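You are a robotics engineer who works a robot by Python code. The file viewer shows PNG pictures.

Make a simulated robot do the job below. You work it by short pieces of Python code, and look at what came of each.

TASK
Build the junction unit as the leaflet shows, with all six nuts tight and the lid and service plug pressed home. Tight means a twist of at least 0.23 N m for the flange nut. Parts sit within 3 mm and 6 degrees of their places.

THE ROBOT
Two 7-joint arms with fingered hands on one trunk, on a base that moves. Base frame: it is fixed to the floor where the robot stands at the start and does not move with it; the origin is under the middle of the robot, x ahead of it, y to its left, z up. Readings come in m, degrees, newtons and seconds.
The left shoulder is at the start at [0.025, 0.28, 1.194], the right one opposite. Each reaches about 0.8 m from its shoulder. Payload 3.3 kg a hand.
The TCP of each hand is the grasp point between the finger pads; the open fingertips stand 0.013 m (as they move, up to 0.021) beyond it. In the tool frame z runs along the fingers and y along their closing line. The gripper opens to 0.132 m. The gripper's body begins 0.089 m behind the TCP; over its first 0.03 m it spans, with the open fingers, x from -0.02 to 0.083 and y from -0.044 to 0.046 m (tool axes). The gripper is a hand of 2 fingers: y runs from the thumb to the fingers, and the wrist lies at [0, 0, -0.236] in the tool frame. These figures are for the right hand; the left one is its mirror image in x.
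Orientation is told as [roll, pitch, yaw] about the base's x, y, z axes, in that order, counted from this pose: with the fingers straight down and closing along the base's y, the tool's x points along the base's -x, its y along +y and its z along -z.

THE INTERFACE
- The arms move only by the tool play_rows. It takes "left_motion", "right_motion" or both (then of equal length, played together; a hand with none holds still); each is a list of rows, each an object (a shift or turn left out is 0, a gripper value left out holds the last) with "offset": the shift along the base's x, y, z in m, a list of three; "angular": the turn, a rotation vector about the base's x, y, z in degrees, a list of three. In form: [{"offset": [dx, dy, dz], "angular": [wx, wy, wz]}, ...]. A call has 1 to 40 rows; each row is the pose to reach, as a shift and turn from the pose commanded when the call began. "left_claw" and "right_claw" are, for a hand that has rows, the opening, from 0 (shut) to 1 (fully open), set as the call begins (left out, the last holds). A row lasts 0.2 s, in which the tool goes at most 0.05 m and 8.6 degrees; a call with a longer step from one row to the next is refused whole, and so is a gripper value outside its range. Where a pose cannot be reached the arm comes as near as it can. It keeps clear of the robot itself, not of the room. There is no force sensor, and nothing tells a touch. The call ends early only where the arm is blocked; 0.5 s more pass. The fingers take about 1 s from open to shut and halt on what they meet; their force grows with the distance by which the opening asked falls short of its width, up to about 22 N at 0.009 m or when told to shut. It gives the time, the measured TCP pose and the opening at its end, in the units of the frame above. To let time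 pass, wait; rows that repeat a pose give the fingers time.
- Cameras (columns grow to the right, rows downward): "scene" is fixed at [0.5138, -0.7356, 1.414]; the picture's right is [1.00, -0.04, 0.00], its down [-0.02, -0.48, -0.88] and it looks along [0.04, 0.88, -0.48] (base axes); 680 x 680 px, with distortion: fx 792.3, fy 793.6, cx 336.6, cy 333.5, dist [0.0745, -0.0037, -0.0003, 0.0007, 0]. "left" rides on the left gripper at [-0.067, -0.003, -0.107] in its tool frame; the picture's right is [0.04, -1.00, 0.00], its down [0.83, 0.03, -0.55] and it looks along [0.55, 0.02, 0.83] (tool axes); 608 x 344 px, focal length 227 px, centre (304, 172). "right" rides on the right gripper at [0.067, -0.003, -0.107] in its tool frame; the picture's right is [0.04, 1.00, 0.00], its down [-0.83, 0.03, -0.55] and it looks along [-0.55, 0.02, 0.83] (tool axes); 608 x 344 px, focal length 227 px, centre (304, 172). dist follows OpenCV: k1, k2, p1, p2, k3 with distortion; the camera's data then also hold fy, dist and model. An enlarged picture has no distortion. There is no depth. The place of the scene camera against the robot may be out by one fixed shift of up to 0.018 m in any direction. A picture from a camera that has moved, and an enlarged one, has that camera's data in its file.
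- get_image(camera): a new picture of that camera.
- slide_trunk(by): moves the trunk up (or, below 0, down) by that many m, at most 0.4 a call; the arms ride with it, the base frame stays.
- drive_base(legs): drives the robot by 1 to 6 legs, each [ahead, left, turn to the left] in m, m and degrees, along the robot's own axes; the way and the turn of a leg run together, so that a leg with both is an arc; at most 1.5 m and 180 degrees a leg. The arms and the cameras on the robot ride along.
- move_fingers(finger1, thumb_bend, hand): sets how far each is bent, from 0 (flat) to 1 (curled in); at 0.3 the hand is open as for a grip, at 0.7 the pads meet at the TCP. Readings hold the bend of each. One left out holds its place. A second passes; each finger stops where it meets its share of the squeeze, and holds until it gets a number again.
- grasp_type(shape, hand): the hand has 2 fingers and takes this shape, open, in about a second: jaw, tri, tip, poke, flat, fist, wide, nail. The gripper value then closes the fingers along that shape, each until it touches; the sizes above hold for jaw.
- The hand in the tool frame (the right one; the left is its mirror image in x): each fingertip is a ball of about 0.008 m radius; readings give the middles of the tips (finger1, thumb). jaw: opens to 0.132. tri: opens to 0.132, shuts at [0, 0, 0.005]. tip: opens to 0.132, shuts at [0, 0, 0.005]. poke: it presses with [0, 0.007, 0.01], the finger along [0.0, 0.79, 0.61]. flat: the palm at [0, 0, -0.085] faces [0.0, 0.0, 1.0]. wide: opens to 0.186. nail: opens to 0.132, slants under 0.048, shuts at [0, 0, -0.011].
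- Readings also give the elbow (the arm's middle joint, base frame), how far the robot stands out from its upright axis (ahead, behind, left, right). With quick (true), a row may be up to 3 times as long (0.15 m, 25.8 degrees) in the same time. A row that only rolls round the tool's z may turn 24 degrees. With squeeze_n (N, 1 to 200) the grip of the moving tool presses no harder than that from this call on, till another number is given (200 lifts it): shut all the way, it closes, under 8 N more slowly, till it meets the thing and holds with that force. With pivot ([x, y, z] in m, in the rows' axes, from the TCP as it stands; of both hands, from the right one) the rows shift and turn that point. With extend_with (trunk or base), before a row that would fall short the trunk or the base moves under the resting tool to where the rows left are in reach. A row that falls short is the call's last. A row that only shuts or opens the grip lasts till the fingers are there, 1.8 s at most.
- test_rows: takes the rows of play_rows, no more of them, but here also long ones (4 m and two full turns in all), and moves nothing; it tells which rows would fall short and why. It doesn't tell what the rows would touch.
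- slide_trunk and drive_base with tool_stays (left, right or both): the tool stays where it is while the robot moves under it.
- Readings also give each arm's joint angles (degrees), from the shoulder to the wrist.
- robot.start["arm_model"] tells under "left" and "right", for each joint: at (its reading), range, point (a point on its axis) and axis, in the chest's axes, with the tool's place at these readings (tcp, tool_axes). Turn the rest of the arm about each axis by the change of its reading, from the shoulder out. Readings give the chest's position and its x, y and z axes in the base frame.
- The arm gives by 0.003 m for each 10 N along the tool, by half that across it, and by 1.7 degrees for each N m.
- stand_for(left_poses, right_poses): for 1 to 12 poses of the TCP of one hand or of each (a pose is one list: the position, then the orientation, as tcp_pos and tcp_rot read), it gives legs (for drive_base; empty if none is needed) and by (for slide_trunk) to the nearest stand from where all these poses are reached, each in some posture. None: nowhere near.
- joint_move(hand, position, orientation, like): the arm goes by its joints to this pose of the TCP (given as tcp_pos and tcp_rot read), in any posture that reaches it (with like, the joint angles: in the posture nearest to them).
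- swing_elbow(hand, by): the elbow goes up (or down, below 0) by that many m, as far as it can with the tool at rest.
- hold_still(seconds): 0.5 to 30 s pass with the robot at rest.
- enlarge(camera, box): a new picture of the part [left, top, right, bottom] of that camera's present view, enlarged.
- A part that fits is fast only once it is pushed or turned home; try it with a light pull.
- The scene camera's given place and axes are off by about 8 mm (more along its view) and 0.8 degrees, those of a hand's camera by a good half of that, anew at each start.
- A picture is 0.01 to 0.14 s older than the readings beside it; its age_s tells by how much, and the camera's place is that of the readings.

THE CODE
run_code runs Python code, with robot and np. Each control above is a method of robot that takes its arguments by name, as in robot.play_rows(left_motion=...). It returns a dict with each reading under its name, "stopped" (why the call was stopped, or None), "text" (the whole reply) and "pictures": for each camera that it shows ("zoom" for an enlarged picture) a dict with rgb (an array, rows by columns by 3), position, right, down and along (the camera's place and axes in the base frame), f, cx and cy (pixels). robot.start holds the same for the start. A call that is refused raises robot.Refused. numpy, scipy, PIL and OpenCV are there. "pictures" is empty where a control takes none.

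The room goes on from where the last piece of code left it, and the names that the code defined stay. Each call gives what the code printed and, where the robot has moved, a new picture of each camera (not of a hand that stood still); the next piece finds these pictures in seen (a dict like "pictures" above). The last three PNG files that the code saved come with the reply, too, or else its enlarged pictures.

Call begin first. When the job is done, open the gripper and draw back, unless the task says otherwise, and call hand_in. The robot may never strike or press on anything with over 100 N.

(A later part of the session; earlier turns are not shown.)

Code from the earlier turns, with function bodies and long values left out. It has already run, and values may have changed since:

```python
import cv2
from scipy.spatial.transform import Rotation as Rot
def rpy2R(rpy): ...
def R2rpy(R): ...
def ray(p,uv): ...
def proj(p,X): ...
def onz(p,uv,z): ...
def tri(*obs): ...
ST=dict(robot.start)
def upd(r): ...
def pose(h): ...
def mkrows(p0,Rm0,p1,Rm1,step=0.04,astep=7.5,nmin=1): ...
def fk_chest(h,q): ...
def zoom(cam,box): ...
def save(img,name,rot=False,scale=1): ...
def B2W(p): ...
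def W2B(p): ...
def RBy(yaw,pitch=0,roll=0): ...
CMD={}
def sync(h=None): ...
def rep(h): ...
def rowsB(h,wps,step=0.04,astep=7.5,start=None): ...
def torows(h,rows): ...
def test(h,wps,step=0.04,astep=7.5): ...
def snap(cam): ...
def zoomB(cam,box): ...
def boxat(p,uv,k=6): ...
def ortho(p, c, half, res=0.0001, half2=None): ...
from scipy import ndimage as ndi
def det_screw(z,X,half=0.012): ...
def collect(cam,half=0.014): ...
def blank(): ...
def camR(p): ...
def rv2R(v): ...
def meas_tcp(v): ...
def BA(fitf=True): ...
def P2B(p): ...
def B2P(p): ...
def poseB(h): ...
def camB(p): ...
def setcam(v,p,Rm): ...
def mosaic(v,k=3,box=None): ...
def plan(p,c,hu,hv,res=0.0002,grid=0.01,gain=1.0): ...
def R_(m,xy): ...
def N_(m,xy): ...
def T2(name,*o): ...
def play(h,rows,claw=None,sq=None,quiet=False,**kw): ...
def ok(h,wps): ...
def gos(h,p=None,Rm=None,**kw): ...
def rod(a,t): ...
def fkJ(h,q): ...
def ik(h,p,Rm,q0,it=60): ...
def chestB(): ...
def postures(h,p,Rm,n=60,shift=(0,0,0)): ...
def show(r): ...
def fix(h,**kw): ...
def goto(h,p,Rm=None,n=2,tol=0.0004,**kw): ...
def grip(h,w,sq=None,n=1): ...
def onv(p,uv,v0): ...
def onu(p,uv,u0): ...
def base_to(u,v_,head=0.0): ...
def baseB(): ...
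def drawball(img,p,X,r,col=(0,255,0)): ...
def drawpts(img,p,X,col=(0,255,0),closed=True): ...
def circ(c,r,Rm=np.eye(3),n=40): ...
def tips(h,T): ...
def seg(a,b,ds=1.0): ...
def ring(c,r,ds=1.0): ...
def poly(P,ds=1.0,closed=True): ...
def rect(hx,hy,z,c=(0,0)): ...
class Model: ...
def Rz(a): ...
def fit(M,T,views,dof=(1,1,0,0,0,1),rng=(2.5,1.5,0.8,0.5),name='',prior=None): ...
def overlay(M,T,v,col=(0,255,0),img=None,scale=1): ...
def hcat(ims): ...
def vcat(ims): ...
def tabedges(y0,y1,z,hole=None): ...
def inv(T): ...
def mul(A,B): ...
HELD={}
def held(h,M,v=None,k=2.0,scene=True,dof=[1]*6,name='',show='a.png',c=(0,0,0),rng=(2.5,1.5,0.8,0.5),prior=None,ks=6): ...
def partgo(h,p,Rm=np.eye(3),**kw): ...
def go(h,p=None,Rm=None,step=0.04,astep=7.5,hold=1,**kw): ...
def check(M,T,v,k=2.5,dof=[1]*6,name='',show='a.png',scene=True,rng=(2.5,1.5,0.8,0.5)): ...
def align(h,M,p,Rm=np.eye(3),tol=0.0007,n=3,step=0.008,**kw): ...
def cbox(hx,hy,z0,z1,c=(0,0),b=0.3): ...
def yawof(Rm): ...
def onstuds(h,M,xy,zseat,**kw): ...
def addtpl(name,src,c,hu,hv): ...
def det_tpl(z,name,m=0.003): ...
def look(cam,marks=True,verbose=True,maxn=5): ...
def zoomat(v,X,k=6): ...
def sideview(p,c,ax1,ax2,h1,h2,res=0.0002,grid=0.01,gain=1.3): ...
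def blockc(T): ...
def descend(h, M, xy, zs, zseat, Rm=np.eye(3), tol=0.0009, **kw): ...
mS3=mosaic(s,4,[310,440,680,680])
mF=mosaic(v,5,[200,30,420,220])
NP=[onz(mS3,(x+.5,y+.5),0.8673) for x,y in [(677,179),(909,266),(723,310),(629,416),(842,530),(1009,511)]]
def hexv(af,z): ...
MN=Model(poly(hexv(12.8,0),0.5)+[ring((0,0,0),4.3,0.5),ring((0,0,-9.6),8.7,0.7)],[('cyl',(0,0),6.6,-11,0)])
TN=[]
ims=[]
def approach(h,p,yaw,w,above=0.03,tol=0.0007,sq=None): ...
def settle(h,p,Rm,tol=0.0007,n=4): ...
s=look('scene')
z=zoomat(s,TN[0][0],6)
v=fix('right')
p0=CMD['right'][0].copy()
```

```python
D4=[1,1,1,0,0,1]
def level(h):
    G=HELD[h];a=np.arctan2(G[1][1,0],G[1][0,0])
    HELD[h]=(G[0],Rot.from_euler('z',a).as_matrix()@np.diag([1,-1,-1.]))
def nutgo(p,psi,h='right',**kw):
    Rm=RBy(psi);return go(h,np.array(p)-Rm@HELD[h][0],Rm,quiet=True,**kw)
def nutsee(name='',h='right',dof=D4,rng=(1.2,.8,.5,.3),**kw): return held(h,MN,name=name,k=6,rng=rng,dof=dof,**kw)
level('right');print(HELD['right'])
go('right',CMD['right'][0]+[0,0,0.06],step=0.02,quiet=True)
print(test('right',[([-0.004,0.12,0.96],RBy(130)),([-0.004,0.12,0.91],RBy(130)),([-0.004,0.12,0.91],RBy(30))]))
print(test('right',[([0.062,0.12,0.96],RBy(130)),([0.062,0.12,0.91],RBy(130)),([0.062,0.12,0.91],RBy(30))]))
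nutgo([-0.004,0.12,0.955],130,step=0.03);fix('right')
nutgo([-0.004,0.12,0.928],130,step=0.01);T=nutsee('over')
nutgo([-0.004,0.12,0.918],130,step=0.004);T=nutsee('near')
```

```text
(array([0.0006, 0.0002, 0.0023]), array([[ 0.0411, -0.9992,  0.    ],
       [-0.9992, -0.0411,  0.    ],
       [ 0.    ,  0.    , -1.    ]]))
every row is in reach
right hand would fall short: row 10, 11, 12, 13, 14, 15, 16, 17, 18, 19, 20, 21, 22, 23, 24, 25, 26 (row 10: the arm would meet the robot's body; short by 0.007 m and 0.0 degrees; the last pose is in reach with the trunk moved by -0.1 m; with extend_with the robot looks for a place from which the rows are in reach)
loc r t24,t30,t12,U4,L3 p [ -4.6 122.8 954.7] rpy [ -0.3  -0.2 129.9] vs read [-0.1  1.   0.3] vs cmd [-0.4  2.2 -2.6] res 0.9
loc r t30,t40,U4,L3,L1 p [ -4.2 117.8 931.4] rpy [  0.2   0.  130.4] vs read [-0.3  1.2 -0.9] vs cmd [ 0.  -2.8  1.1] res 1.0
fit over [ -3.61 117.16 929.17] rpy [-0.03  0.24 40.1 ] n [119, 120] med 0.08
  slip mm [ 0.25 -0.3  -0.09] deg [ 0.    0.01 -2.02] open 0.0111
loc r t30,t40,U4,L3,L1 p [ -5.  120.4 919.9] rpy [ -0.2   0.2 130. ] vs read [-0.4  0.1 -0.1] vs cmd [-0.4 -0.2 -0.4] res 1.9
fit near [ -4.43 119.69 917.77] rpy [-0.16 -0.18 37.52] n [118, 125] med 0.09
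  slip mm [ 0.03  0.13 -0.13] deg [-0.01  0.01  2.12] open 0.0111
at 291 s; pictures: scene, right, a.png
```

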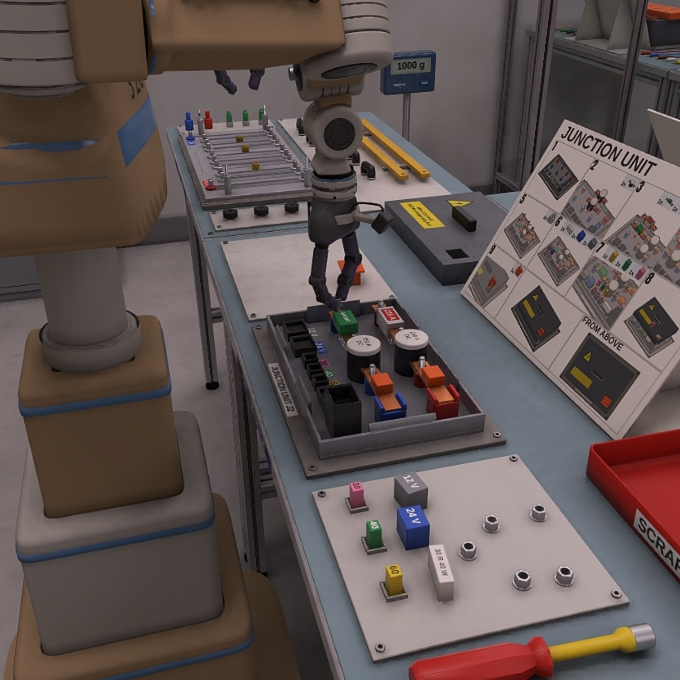

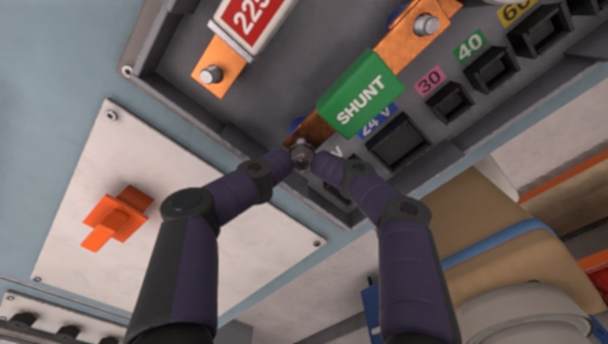

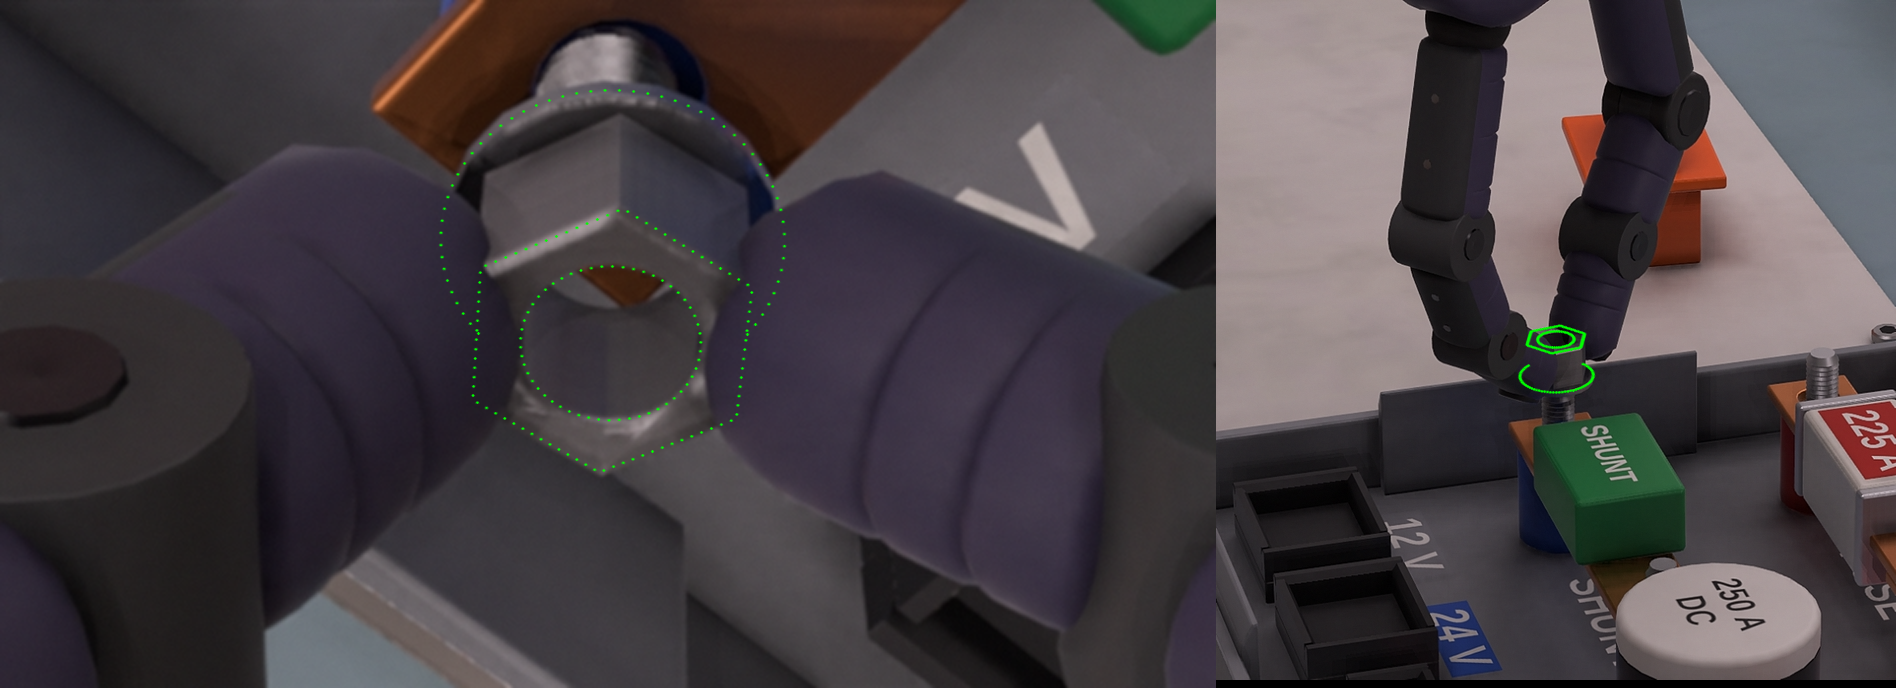

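```python
G_n=HELD['right']
for z_ in (0.915,0.913,0.911,0.9095):
    Rm=RBy(130);go('right',np.array([-0.004,0.12,z_])-Rm@G_n[0],Rm,step=0.002,quiet=True)
    T=nutsee('z%.1f'%(z_*1000),v=look('right'))
    if T[0][2]>z_+0.0018: break
```

```text
loc r t30,t40,U4,L3,L1 p [ -4.1 121.3 918. ] rpy [  0.1  -0.3 129.9] vs read [-0.1  1.1 -0.6] vs cmd [0.4 0.6 0.8] res 2.2
fit z915.0 [ -3.62 120.53 915.83] rpy [ 0.23  0.15 37.75] n [116, 114] med 0.09
  slip mm [0.04 0.05 0.02] deg [-0.   0.  -0.3] open 0.0111
loc r t30,t40,U4,L3,L1 p [ -4.2 121.  915.8] rpy [  0.2  -0.2 129.9] vs read [-0.2  0.1 -0.1] vs cmd [0.4 0.3 0.7] res 1.8
fit z913.0 [ -3.71 120.38 913.38] rpy [ 0.2   0.18 33.97] n [117, 113] med 0.09
  slip mm [-0.16 -0.07  0.3 ] deg [ 0.01 -0.01  3.8 ] open 0.0112
loc r t30,t40,U4,L3,L1 p [ -4.  121.3 914.2] rpy [  0.2  -0.2 129.9] vs read [-0.9  1.   0.9] vs cmd [0.5 0.6 1.1] res 1.2
fit z911.0 [ -3.62 120.64 911.86] rpy [ 0.2   0.21 33.95] n [116, 123] med 0.08
  slip mm [ 0.03  0.05 -0.05] deg [ 0.   -0.    0.02] open 0.0112
loc r t30,t40,U4,L3,L1 p [ -3.5 121.1 912.8] rpy [  0.2  -0.3 129.9] vs read [0.5 0.7 0.7] vs cmd [1.1 0.4 1.2] res 1.7
fit z909.5 [ -3.18 120.17 910.71] rpy [ 0.23  0.23 34.18] n [126, 112] med 0.11
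  slip mm [ 0.1   0.28 -0.28] deg [-0.    0.   -0.22] open 0.011
at 293 s; pictures: scene, right, a.png
```

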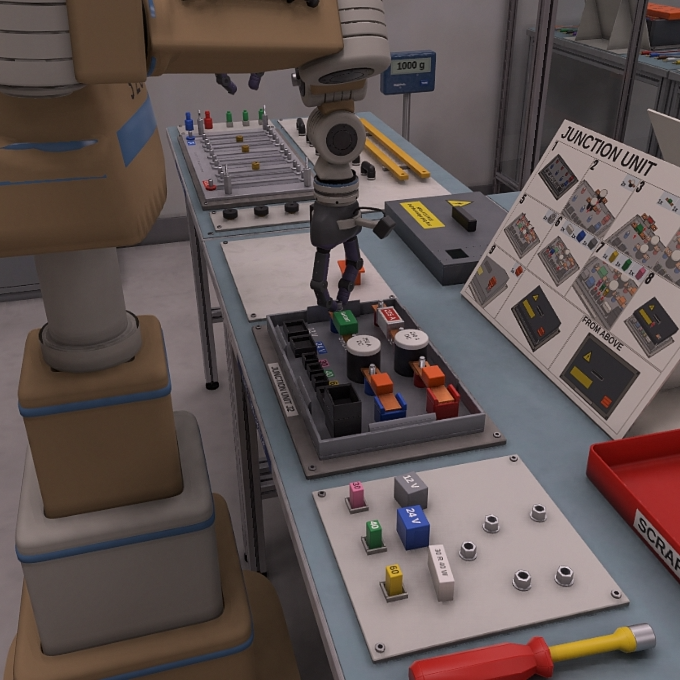

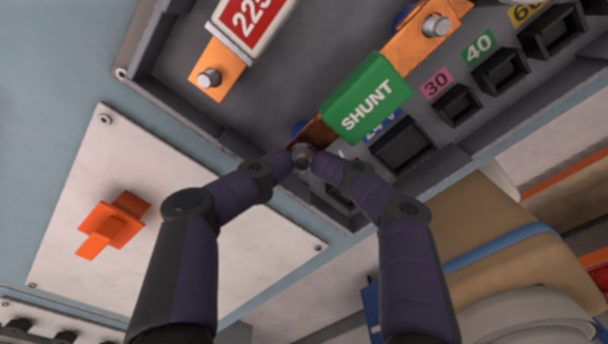

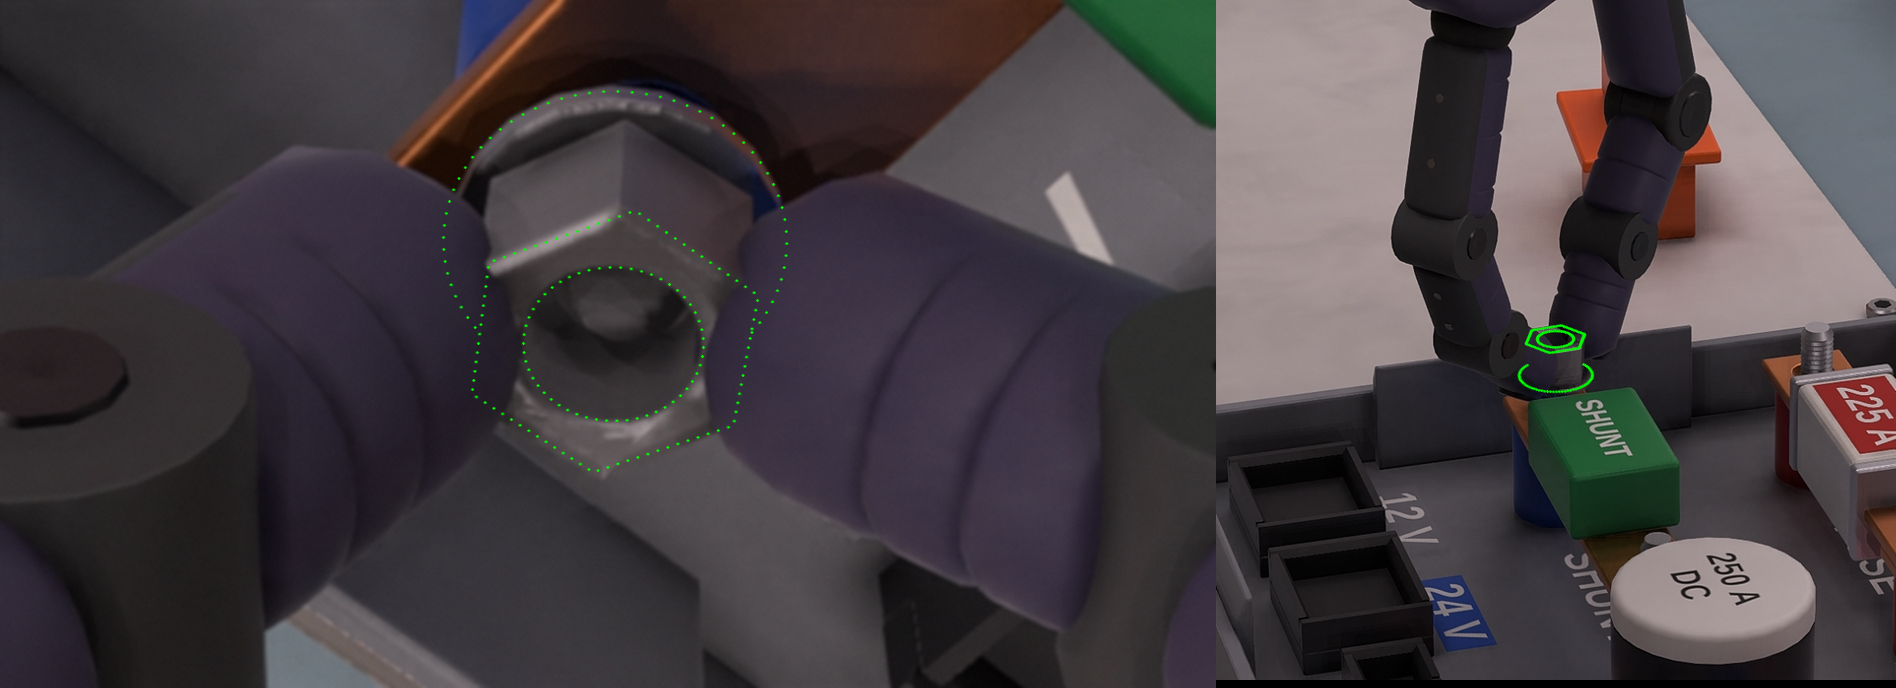

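```python
for z_ in (0.908,0.9065,0.905,0.9035):
    Rm=RBy(130);go('right',np.array([-0.0043,0.1198,z_])-Rm@G_n[0],Rm,step=0.002,quiet=True)
    T=nutsee('z%.1f'%(z_*1000),v=look('right'))
    if T[0][2]>z_+0.002: break
```

```text
loc r t30,t40,U4,L3,L1 p [ -4.4 120.6 910.7] rpy [  0.1  -0.3 129.9] vs read [-0.7  0.9 -0.3] vs cmd [0.4 0.1 0.6] res 1.2
fit z908.0 [ -3.75 120.02 909.34] rpy [ 0.25  0.15 41.93] n [105, 120] med 0.07
  slip mm [ 0.01 -0.5  -0.75] deg [-0.04  0.02 -7.77] open 0.0108
loc r t30,t40,U4,L3,L1 p [ -4.9 120.7 909.3] rpy [  0.1  -0.3 129.9] vs read [-0.1  0.7 -0.8] vs cmd [-0.1  0.1  0.7] res 1.4
fit z906.5 [ -4.19 119.91 908.39] rpy [ 0.23  0.16 42.52] n [91, 121] med 0.07
  slip mm [ 0.13  0.06 -0.39] deg [-0.    0.   -0.62] open 0.0108
loc r t30,t40,U4,L3,L1 p [ -4.7 120.6 908.9] rpy [  0.2  -0.3 129.9] vs read [-0.1  0.7 -0.8] vs cmd [0.1 0.1 1.8] res 1.3
fit z905.0 [ -4.07 119.92 908.4 ] rpy [ 0.27  0.18 42.02] n [98, 123] med 0.07
  slip mm [-0.07  0.04 -0.49] deg [ 0.   -0.    0.54] open 0.0109
at 295 s; pictures: scene, right, a.png
```

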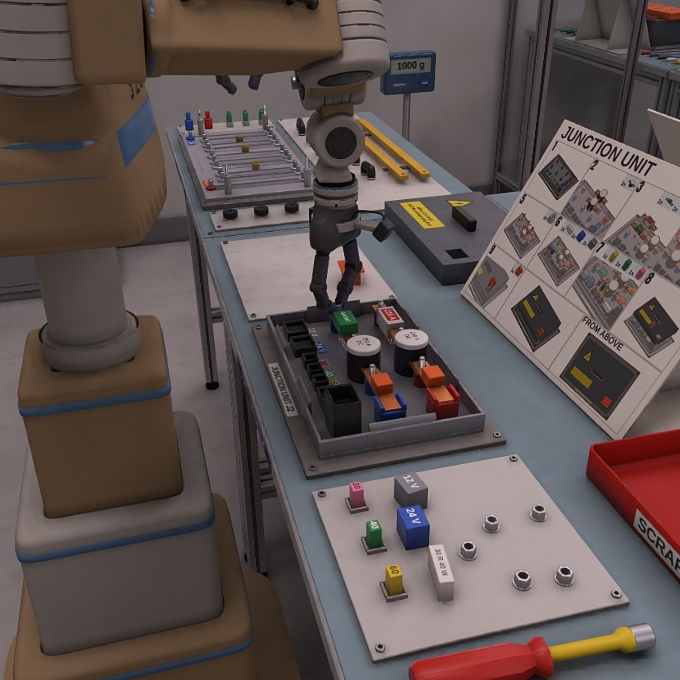

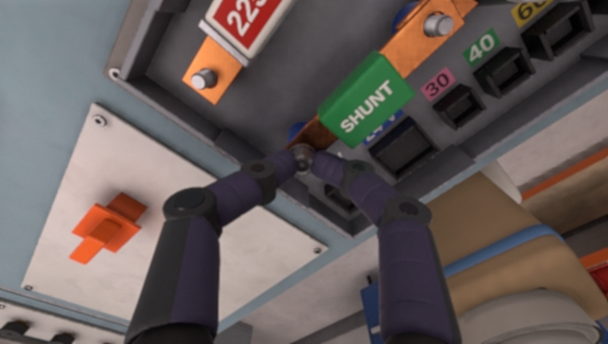

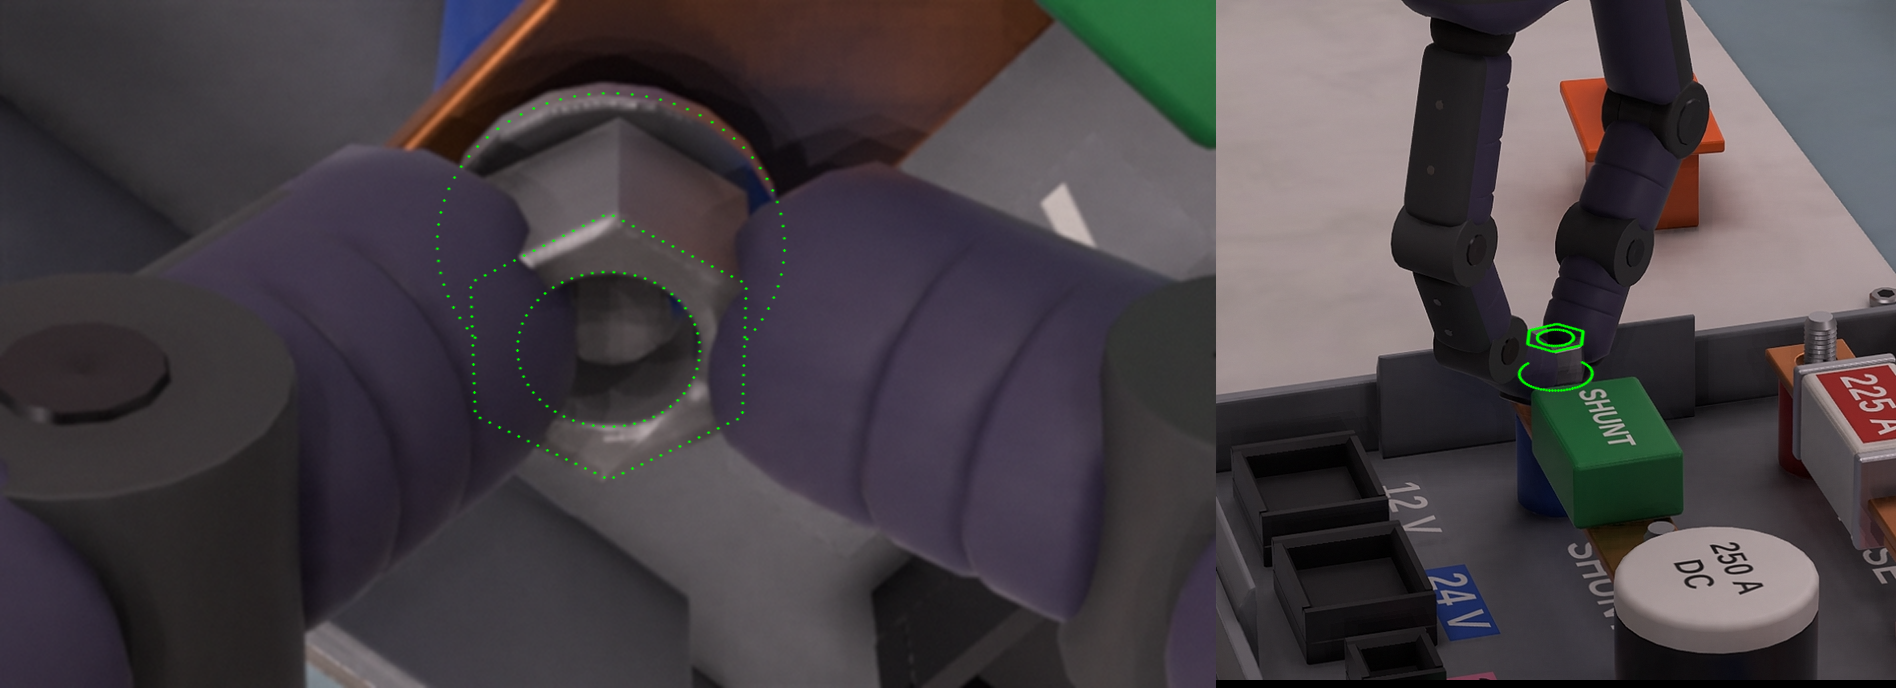

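```python
def turn(h,dpsi,dz=0.0,astep=7.5,**kw):
    p0,R0_=CMD[h];n=int(np.ceil(abs(dpsi)/astep))
    rows=[(p0+[0,0,dz*(i+1)/n],Rz(dpsi*(i+1)/n)@R0_) for i in range(n)]
    return play(h,rows+[rows[-1]],quiet=True,**kw)
go('right',CMD['right'][0]+[0,0,0.001],quiet=True)
for k in range(3):
    turn('right',-45,-0.0002)
    T=nutsee('turn%d'%k,v=look('right'))
```

```text
loc r t24,t12 p [ -5.  120.9 909.4] rpy [ 0.2  0.1 84.8] vs read [-0.3  0.4 -0.2] vs cmd [-0.2  0.4  1.5] res 0.4
fit turn0 [ -3.87 120.42 907.99] rpy [-0.16  0.28 -0.64] n [109, 132] med 0.08
  slip mm [-0.6  -1.17  0.97] deg [ 0.01  0.01 -2.49] open 0.0115
loc r t24,t12,U2,L1,L3 p [ -4.  121.3 908.8] rpy [ 0.1  0.1 40. ] vs read [ 0.3 -0.1 -0.3] vs cmd [0.8 0.8 1.1] res 0.9
fit turn1 [ -3.81 119.88 908.  ] rpy [ -0.12   0.17 -46.58] n [108, 107] med 0.09
  slip mm [ 0.43 -0.07 -0.6 ] deg [-0.   -0.    1.14] open 0.0116
loc r t12,t24,t30,U4 p [ -3.5 121.4 908.9] rpy [ 0.1 -0.  -5.3] vs read [ 0.4  0.5 -0.3] vs cmd [1.3 0.9 1.4] res 0.4
fit turn2 [ -3.91 120.07 907.99] rpy [  0.02   0.09 -90.04] n [95, 60] med 0.08
  slip mm [-0.49 -0.14  0.04] deg [-0.    0.   -1.85] open 0.0115
at 300 s; pictures: scene, right, a.png
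```

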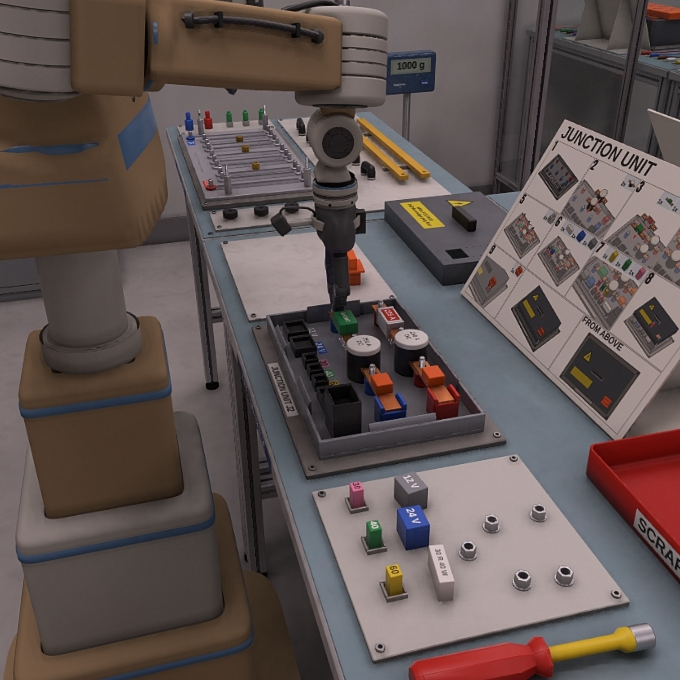

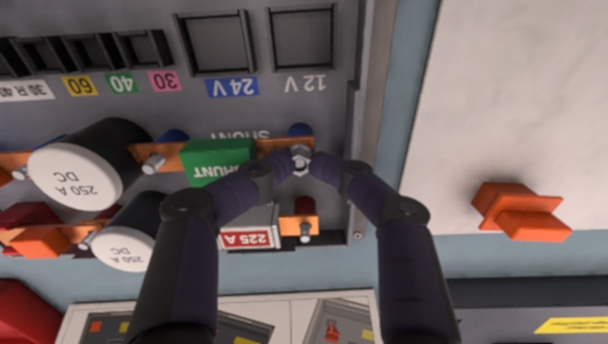

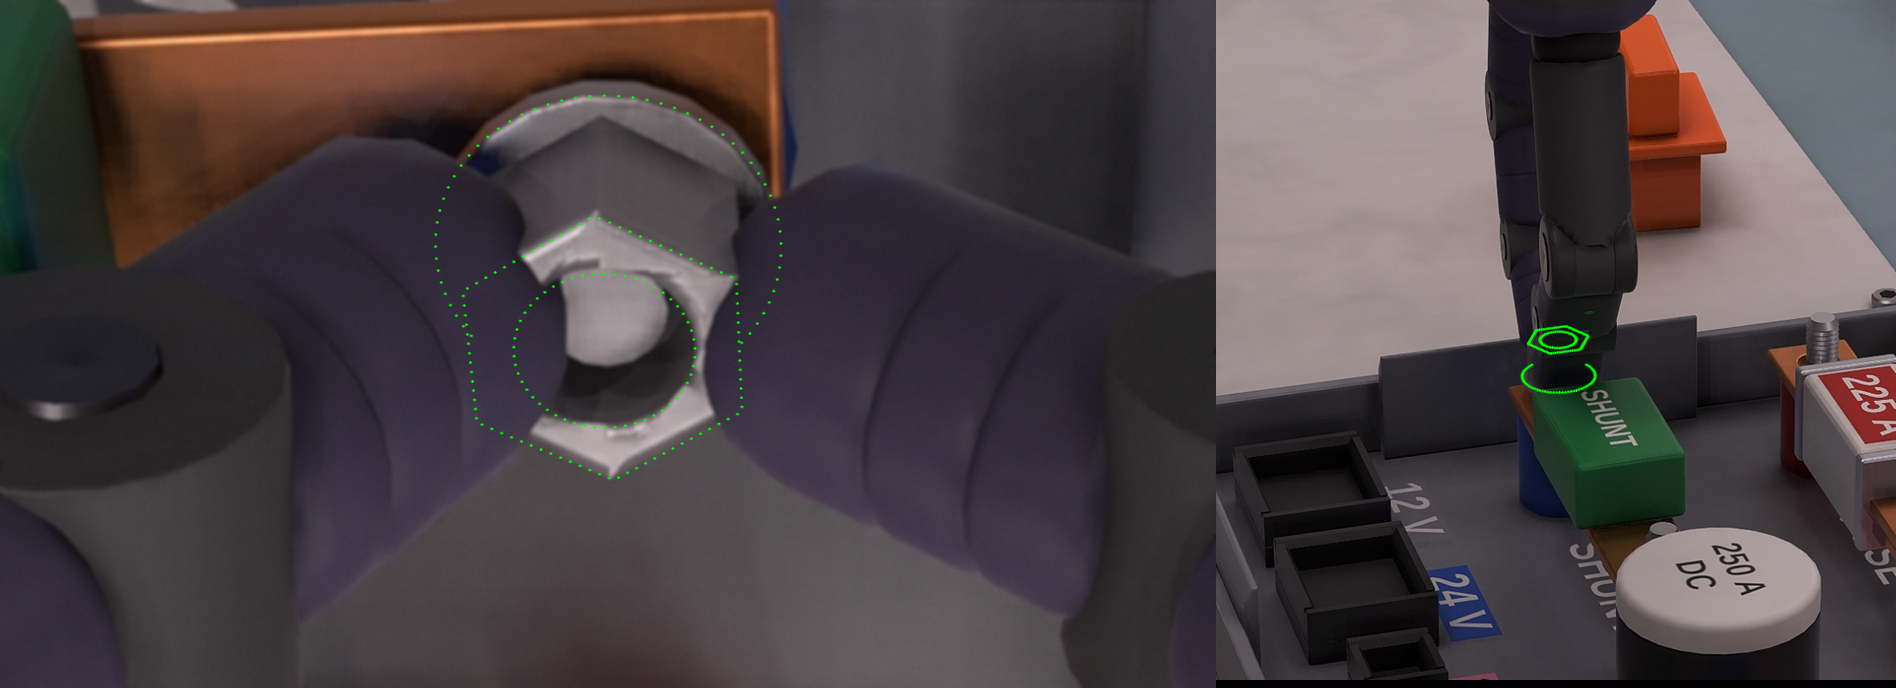

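```python
print(ST["right joints allow a turn about the tool's z of"],ST['right_joint angles'])
turn('right',-60,-0.0002);T=nutsee('turn',v=look('right'))
print(ST["right joints allow a turn about the tool's z of"],ST['right_joint angles'])
grip('right',0.022,sq=8)
go('right',CMD['right'][0]+[0,0,0.022],step=0.008,quiet=True)
v=fix('right');T=check(MN,T,v,k=6,dof=D4,rng=(1.2,.8,.5,.3),name='nut')
```

```text
[90.0, -100.0] [81.1, -12.8, -105.1, 70.0, -74.5, -4.2, 88.7]
loc r t12,U4,L3 p [ -2.8 119.9 908.8] rpy [ -0.2  -0.1 -65.2] vs read [-0.   0.4  0.7] vs cmd [ 2.  -0.6  1.5] res 0.6
fit turn [ -4.08 119.98 907.59] rpy [   0.01   -0.2  -150.12] n [104, 107] med 0.10
  slip mm [0.29 0.22 0.37] deg [0.   0.   0.16] open 0.0115
[30.0, -110.0] [80.3, -12.8, -103.9, 69.1, -75.8, -5.1, 147.6]
open 0.0198 [0.64, 0.64] [[-0.0001, 0.0179, 0.0042], [0.0002, -0.0189, 0.0051]]
loc r t12,U4,L3,U1 p [ -3.3 120.9 929.8] rpy [ -0.2  -0.1 -65.1] vs read [-0.   0.2  0.1] vs cmd [1.6 0.4 0.5] res 0.6
fit nut [ -4.04 119.99 907.72] rpy [   0.01   -0.2  -151.73] n [183, 176] med 0.06
at 305 s; pictures: scene, right, a.png
```

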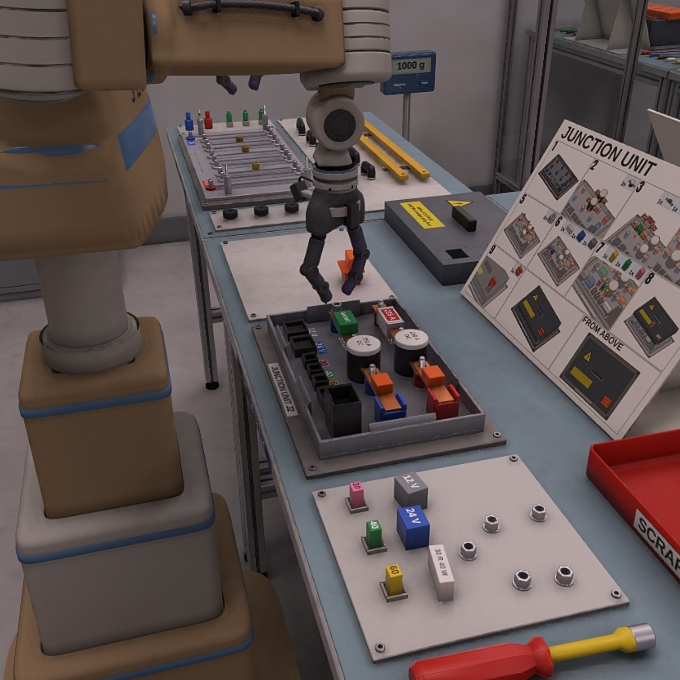

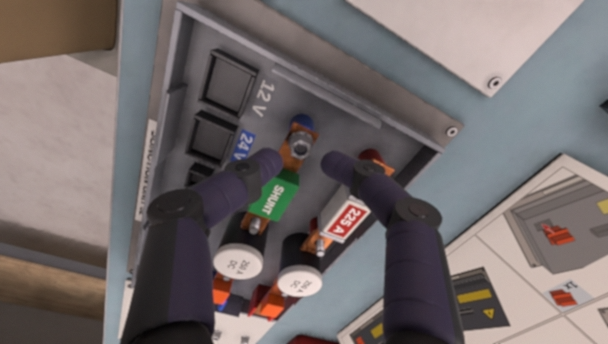

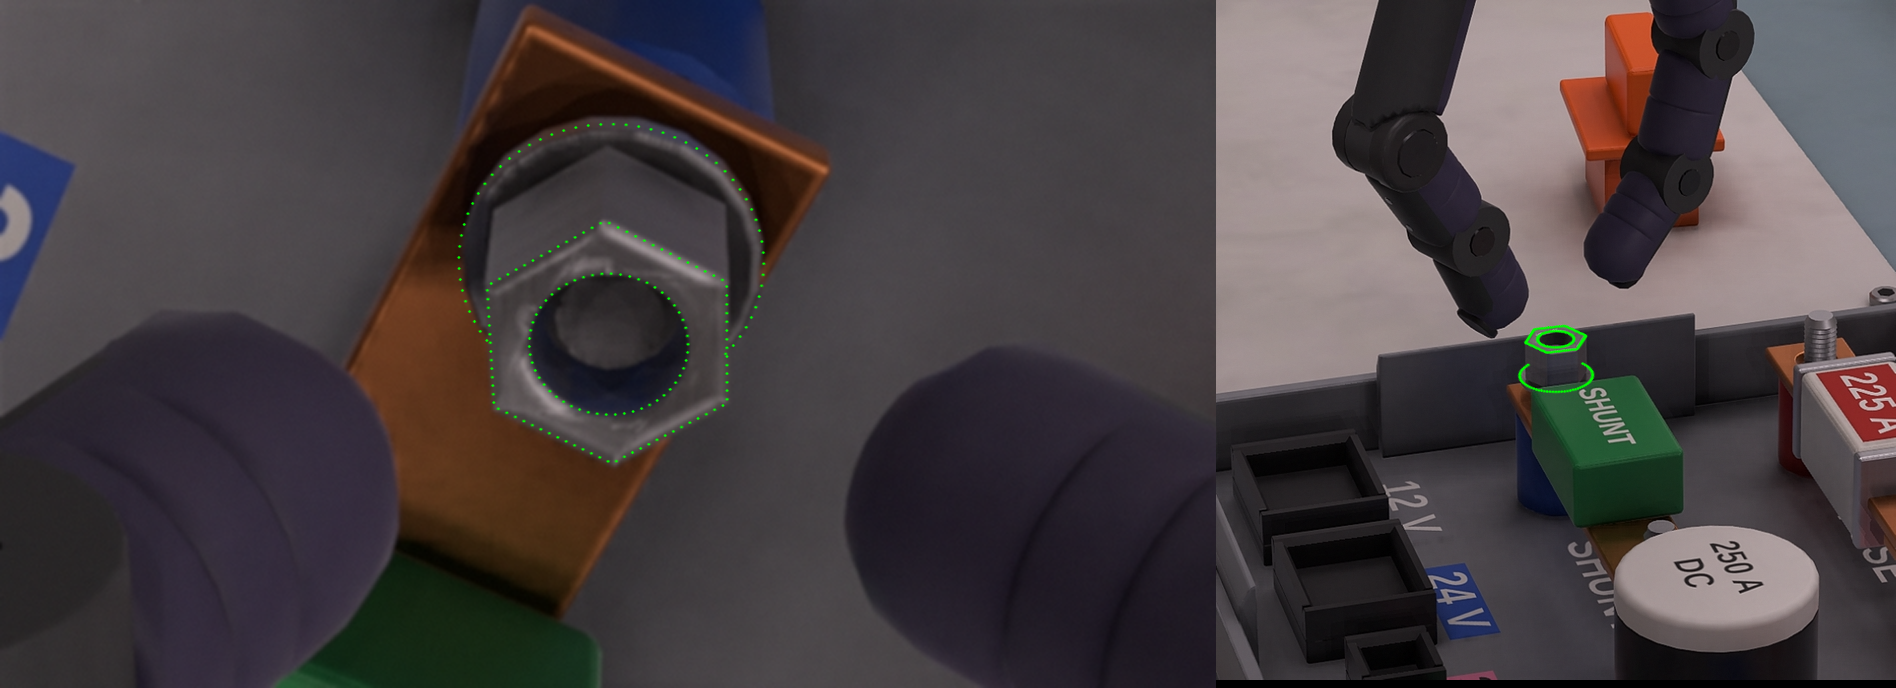

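```python
NUT={'bf':T}
STUD={'bf':(-0.004,0.12),'bm':(-0.004,0.03),'bn':(-0.004,-0.05),'rf':(0.062,0.12),'rm':(0.062,0.03),'rn':(0.062,-0.05)}
def curpsi(h): return R2rpy(CMD[h][1])[2]
def via(h,p,psi,step=0.04):
    # yaw goes through the sequence of values, never the short way round by accident
    a=PSI[h];n=max(1,int(np.ceil(abs(psi-a)/90)));p0=CMD[h][0].copy()
    wps=[(p0+(np.array(p)-p0)*(i+1)/n,RBy(a+(psi-a)*(i+1)/n)) for i in range(n)]
    if not ok(h,wps): raise RuntimeError('unreachable')
    rows=rowsB(h,wps,step);play(h,rows+[rows[-1]],quiet=True);PSI[h]=psi
PSI={'right':-65}
def picknut(i,psi):
    h='right';c=TN[i][0][:2];PSI[h]=curpsi(h)
    via(h,[*c,0.96],psi)
    v=approach(h,[*c,0.8707],psi,0.023,tol=0.0006,sq=8)
    grip(h,0.0,sq=8);p0=CMD[h][0].copy()
    go(h,p0+[0,0,0.004],step=0.001,quiet=True);go(h,p0+[0,0,0.03],step=0.008,quiet=True)
    HELD[h]=(np.array([0.0005,0.0,0.0025]),np.array([[0,-1,0],[-1,0,0],[0,0,-1.]]))
    T=nutsee('lifted',rng=(2,1.5,1,.7,.4),dof=[1]*6,show='b.png');tilt=np.degrees(np.arccos(abs(HELD[h][1][2,2])))
    print('tilt',tilt,HELD[h][0]);assert 0.009<ST['right_opening']<0.0135 and tilt<6
    level(h);go(h,p0+[0,0,0.09],step=0.02,quiet=True)
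def setnut(k,psi0=125,dpsi=-70):
    h='right';xy=STUD[k];PSI[h]=curpsi(h)
    via(h,[*xy,0.957],psi0,step=0.03);fix(h,verbose=False)
    nutgo([*xy,0.928],psi0,step=0.01);T=nutsee('over')
    for i in range(4):
        e=np.array([*xy,0.918])-T[0]
        go(h,CMD[h][0]+e*([1,1,1] if i==0 else [.7,.7,.7]),step=0.004,quiet=True);T=nutsee('near')
        if np.linalg.norm(T[0][:2]-xy)<0.0007: break
    else: raise RuntimeError('not centred')
    p0=CMD[h][0].copy();e=np.array([*xy,0.9075])-T[0];e[:2]*=0.5
    go(h,p0+e*0.55,step=0.002,quiet=True);T=nutsee('entering',v=look(h))
    assert T[0][2]<0.9145
    go(h,p0+e,step=0.002,quiet=True);T=nutsee('rest',v=look(h))
    if T[0][2]>0.9088: go(h,CMD[h][0]+[0,0,0.9078-T[0][2]],quiet=True);T=nutsee('rest2',v=look(h))
    turn(h,dpsi,-0.0004);T=nutsee('turned',v=look(h))
    grip(h,0.021,sq=8);go(h,CMD[h][0]+[0,0,0.024],step=0.008,quiet=True)
    v=fix(h);T=check(MN,T,v,k=6,dof=D4,rng=(1.2,.8,.5,.3),name='nut '+k);NUT[k]=T
    go(h,CMD[h][0]+[0,0,0.03],quiet=True)
go('right',CMD['right'][0]+[0,0,0.04],quiet=True);via('right',[0,-0.05,0.98],60)
base_to(-0.345,0.175);fix('right')
picknut(1,119)
setnut('rf')
```

```text
base [-0.3542  0.1749 -0.16  ] None
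loc r t60,t40,t30,U2,L1 p [ -6.3   5.8 980.4] rpy [ 0.3  0.2 60.1] vs read [-0.6  0.4  0. ] vs cmd [-0.2  0.4 -0.1] res 0.3
loc r R3 p [  93.1 -306.2  877.4] rpy [ -0.   -0.3 118.8] vs read [0.4 0.2 0.2] vs cmd [-0.4 -0.6  0.7] res 0.1
loc r R3 p [  93.8 -305.2  870.6] rpy [  0.    0.5 118.8] vs read [0.1 0.5 0.7] vs cmd [ 0.2  0.4 -0.1] res 0.1
open 0.0105 [0.67, 0.67] [[-0.0002, 0.0128, 0.0053], [0.0007, -0.0131, 0.0052]]
loc r  p [  93.3 -304.4  901.4] rpy [ -0.1   0.4 118.8] vs read [0. 0. 0.] vs cmd [-0.5  0.8  0.8] res 0.0
fit lifted [  93.01 -305.45  900.02] rpy [-0.04 -2.16 26.79] n [123, 128] med 0.12
  slip mm [ 0.22  0.75 -1.09] deg [ 2.07 -0.35  1.98] open 0.0096
tilt 2.0963914101874557 [0.0007 0.0008 0.0014]
loc r U4,t30,L3,t40,L1 p [ 62.4 122.5 928.9] rpy [  0.   -0.1 124.9] vs read [0.6 0.2 0. ] vs cmd [ 0.1  1.4 -0.6] res 0.9
fit over [ 61.83 121.66 926.2 ] rpy [ 0.09  0.02 36.22] n [123, 131] med 0.08
  slip mm [-0.36  0.13  1.24] deg [-0.01  0.   -3.27] open 0.0088
loc r U4,t30,L3,t40,L1 p [ 63.2 121.  921.6] rpy [ -0.   -0.1 124.9] vs read [-0.2  0.4 -0.1] vs cmd [0.7 0.2 1. ] res 0.9
fit near [ 63.23 120.8  919.  ] rpy [ 0.1  -0.04 36.35] n [121, 135] med 0.09
  slip mm [-0.19 -0.78 -0.03] deg [-0.   -0.   -0.15] open 0.0099
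loc r U4,t30,L3,t40,L1 p [ 62.  120.2 920.5] rpy [ -0.   -0.1 124.9] vs read [-0.4  0.2  0.1] vs cmd [-0.3 -0.3 -0.4] res 0.9
fit near [ 62.02 119.85 917.98] rpy [ 0.11 -0.05 35.18] n [131, 129] med 0.09
  slip mm [ 0.09  0.09 -0.12] deg [0.   0.   1.15] open 0.0099
loc r U4,t30,L3,L1,L4 p [ 62.1 121.2 914.6] rpy [  0.   -0.1 124.9] vs read [ 1.  -0.2  0.3] vs cmd [ 0.   1.  -0.1] res 1.2
fit entering [ 62.07 120.92 912.05] rpy [ 0.09  0.03 35.2 ] n [123, 122] med 0.08
  slip mm [-0.02 -0.03  0.09] deg [ 0.   -0.    0.02] open 0.0099
loc r U4,t30,L3,L1,L4 p [ 62.  120.5 910.8] rpy [  0.   -0.1 125. ] vs read [-0.5 -0.3 -0.1] vs cmd [-0.   0.3  0.8] res 1.2
fit rest [ 61.96 120.31 908.02] rpy [ 0.09  0.05 35.02] n [123, 130] med 0.07
  slip mm [-0.11 -0.    0.17] deg [ 0.  -0.   0.2] open 0.01
loc r t12,L3,L1,L2 p [ 62.6 120.9 910.3] rpy [-0.1  0.  54.8] vs read [-0.2  0.1  0.2] vs cmd [0.5 0.6 0.7] res 0.9
fit turned [ 62.1  120.17 907.99] rpy [ -0.02  -0.08 -31.09] n [131, 158] med 0.07
  slip mm [ 0.7  -0.18 -0.43] deg [ 0.   -0.01 -4.02] open 0.01
open 0.0201 [0.64, 0.64] [[0.0, 0.0182, 0.0054], [0.0002, -0.0194, 0.0055]]
loc r t12,L3,L1,L2 p [ 61.3 121.8 934. ] rpy [-0.1  0.  54.8] vs read [0.1 0.9 0.2] vs cmd [-0.8  1.6  0.4] res 0.6
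fit nut rf [ 62.02 120.16 908.04] rpy [ -0.02  -0.08 -32.44] n [179, 195] med 0.08
at 337 s; pictures: scene, right, left, b.png, a.png
```

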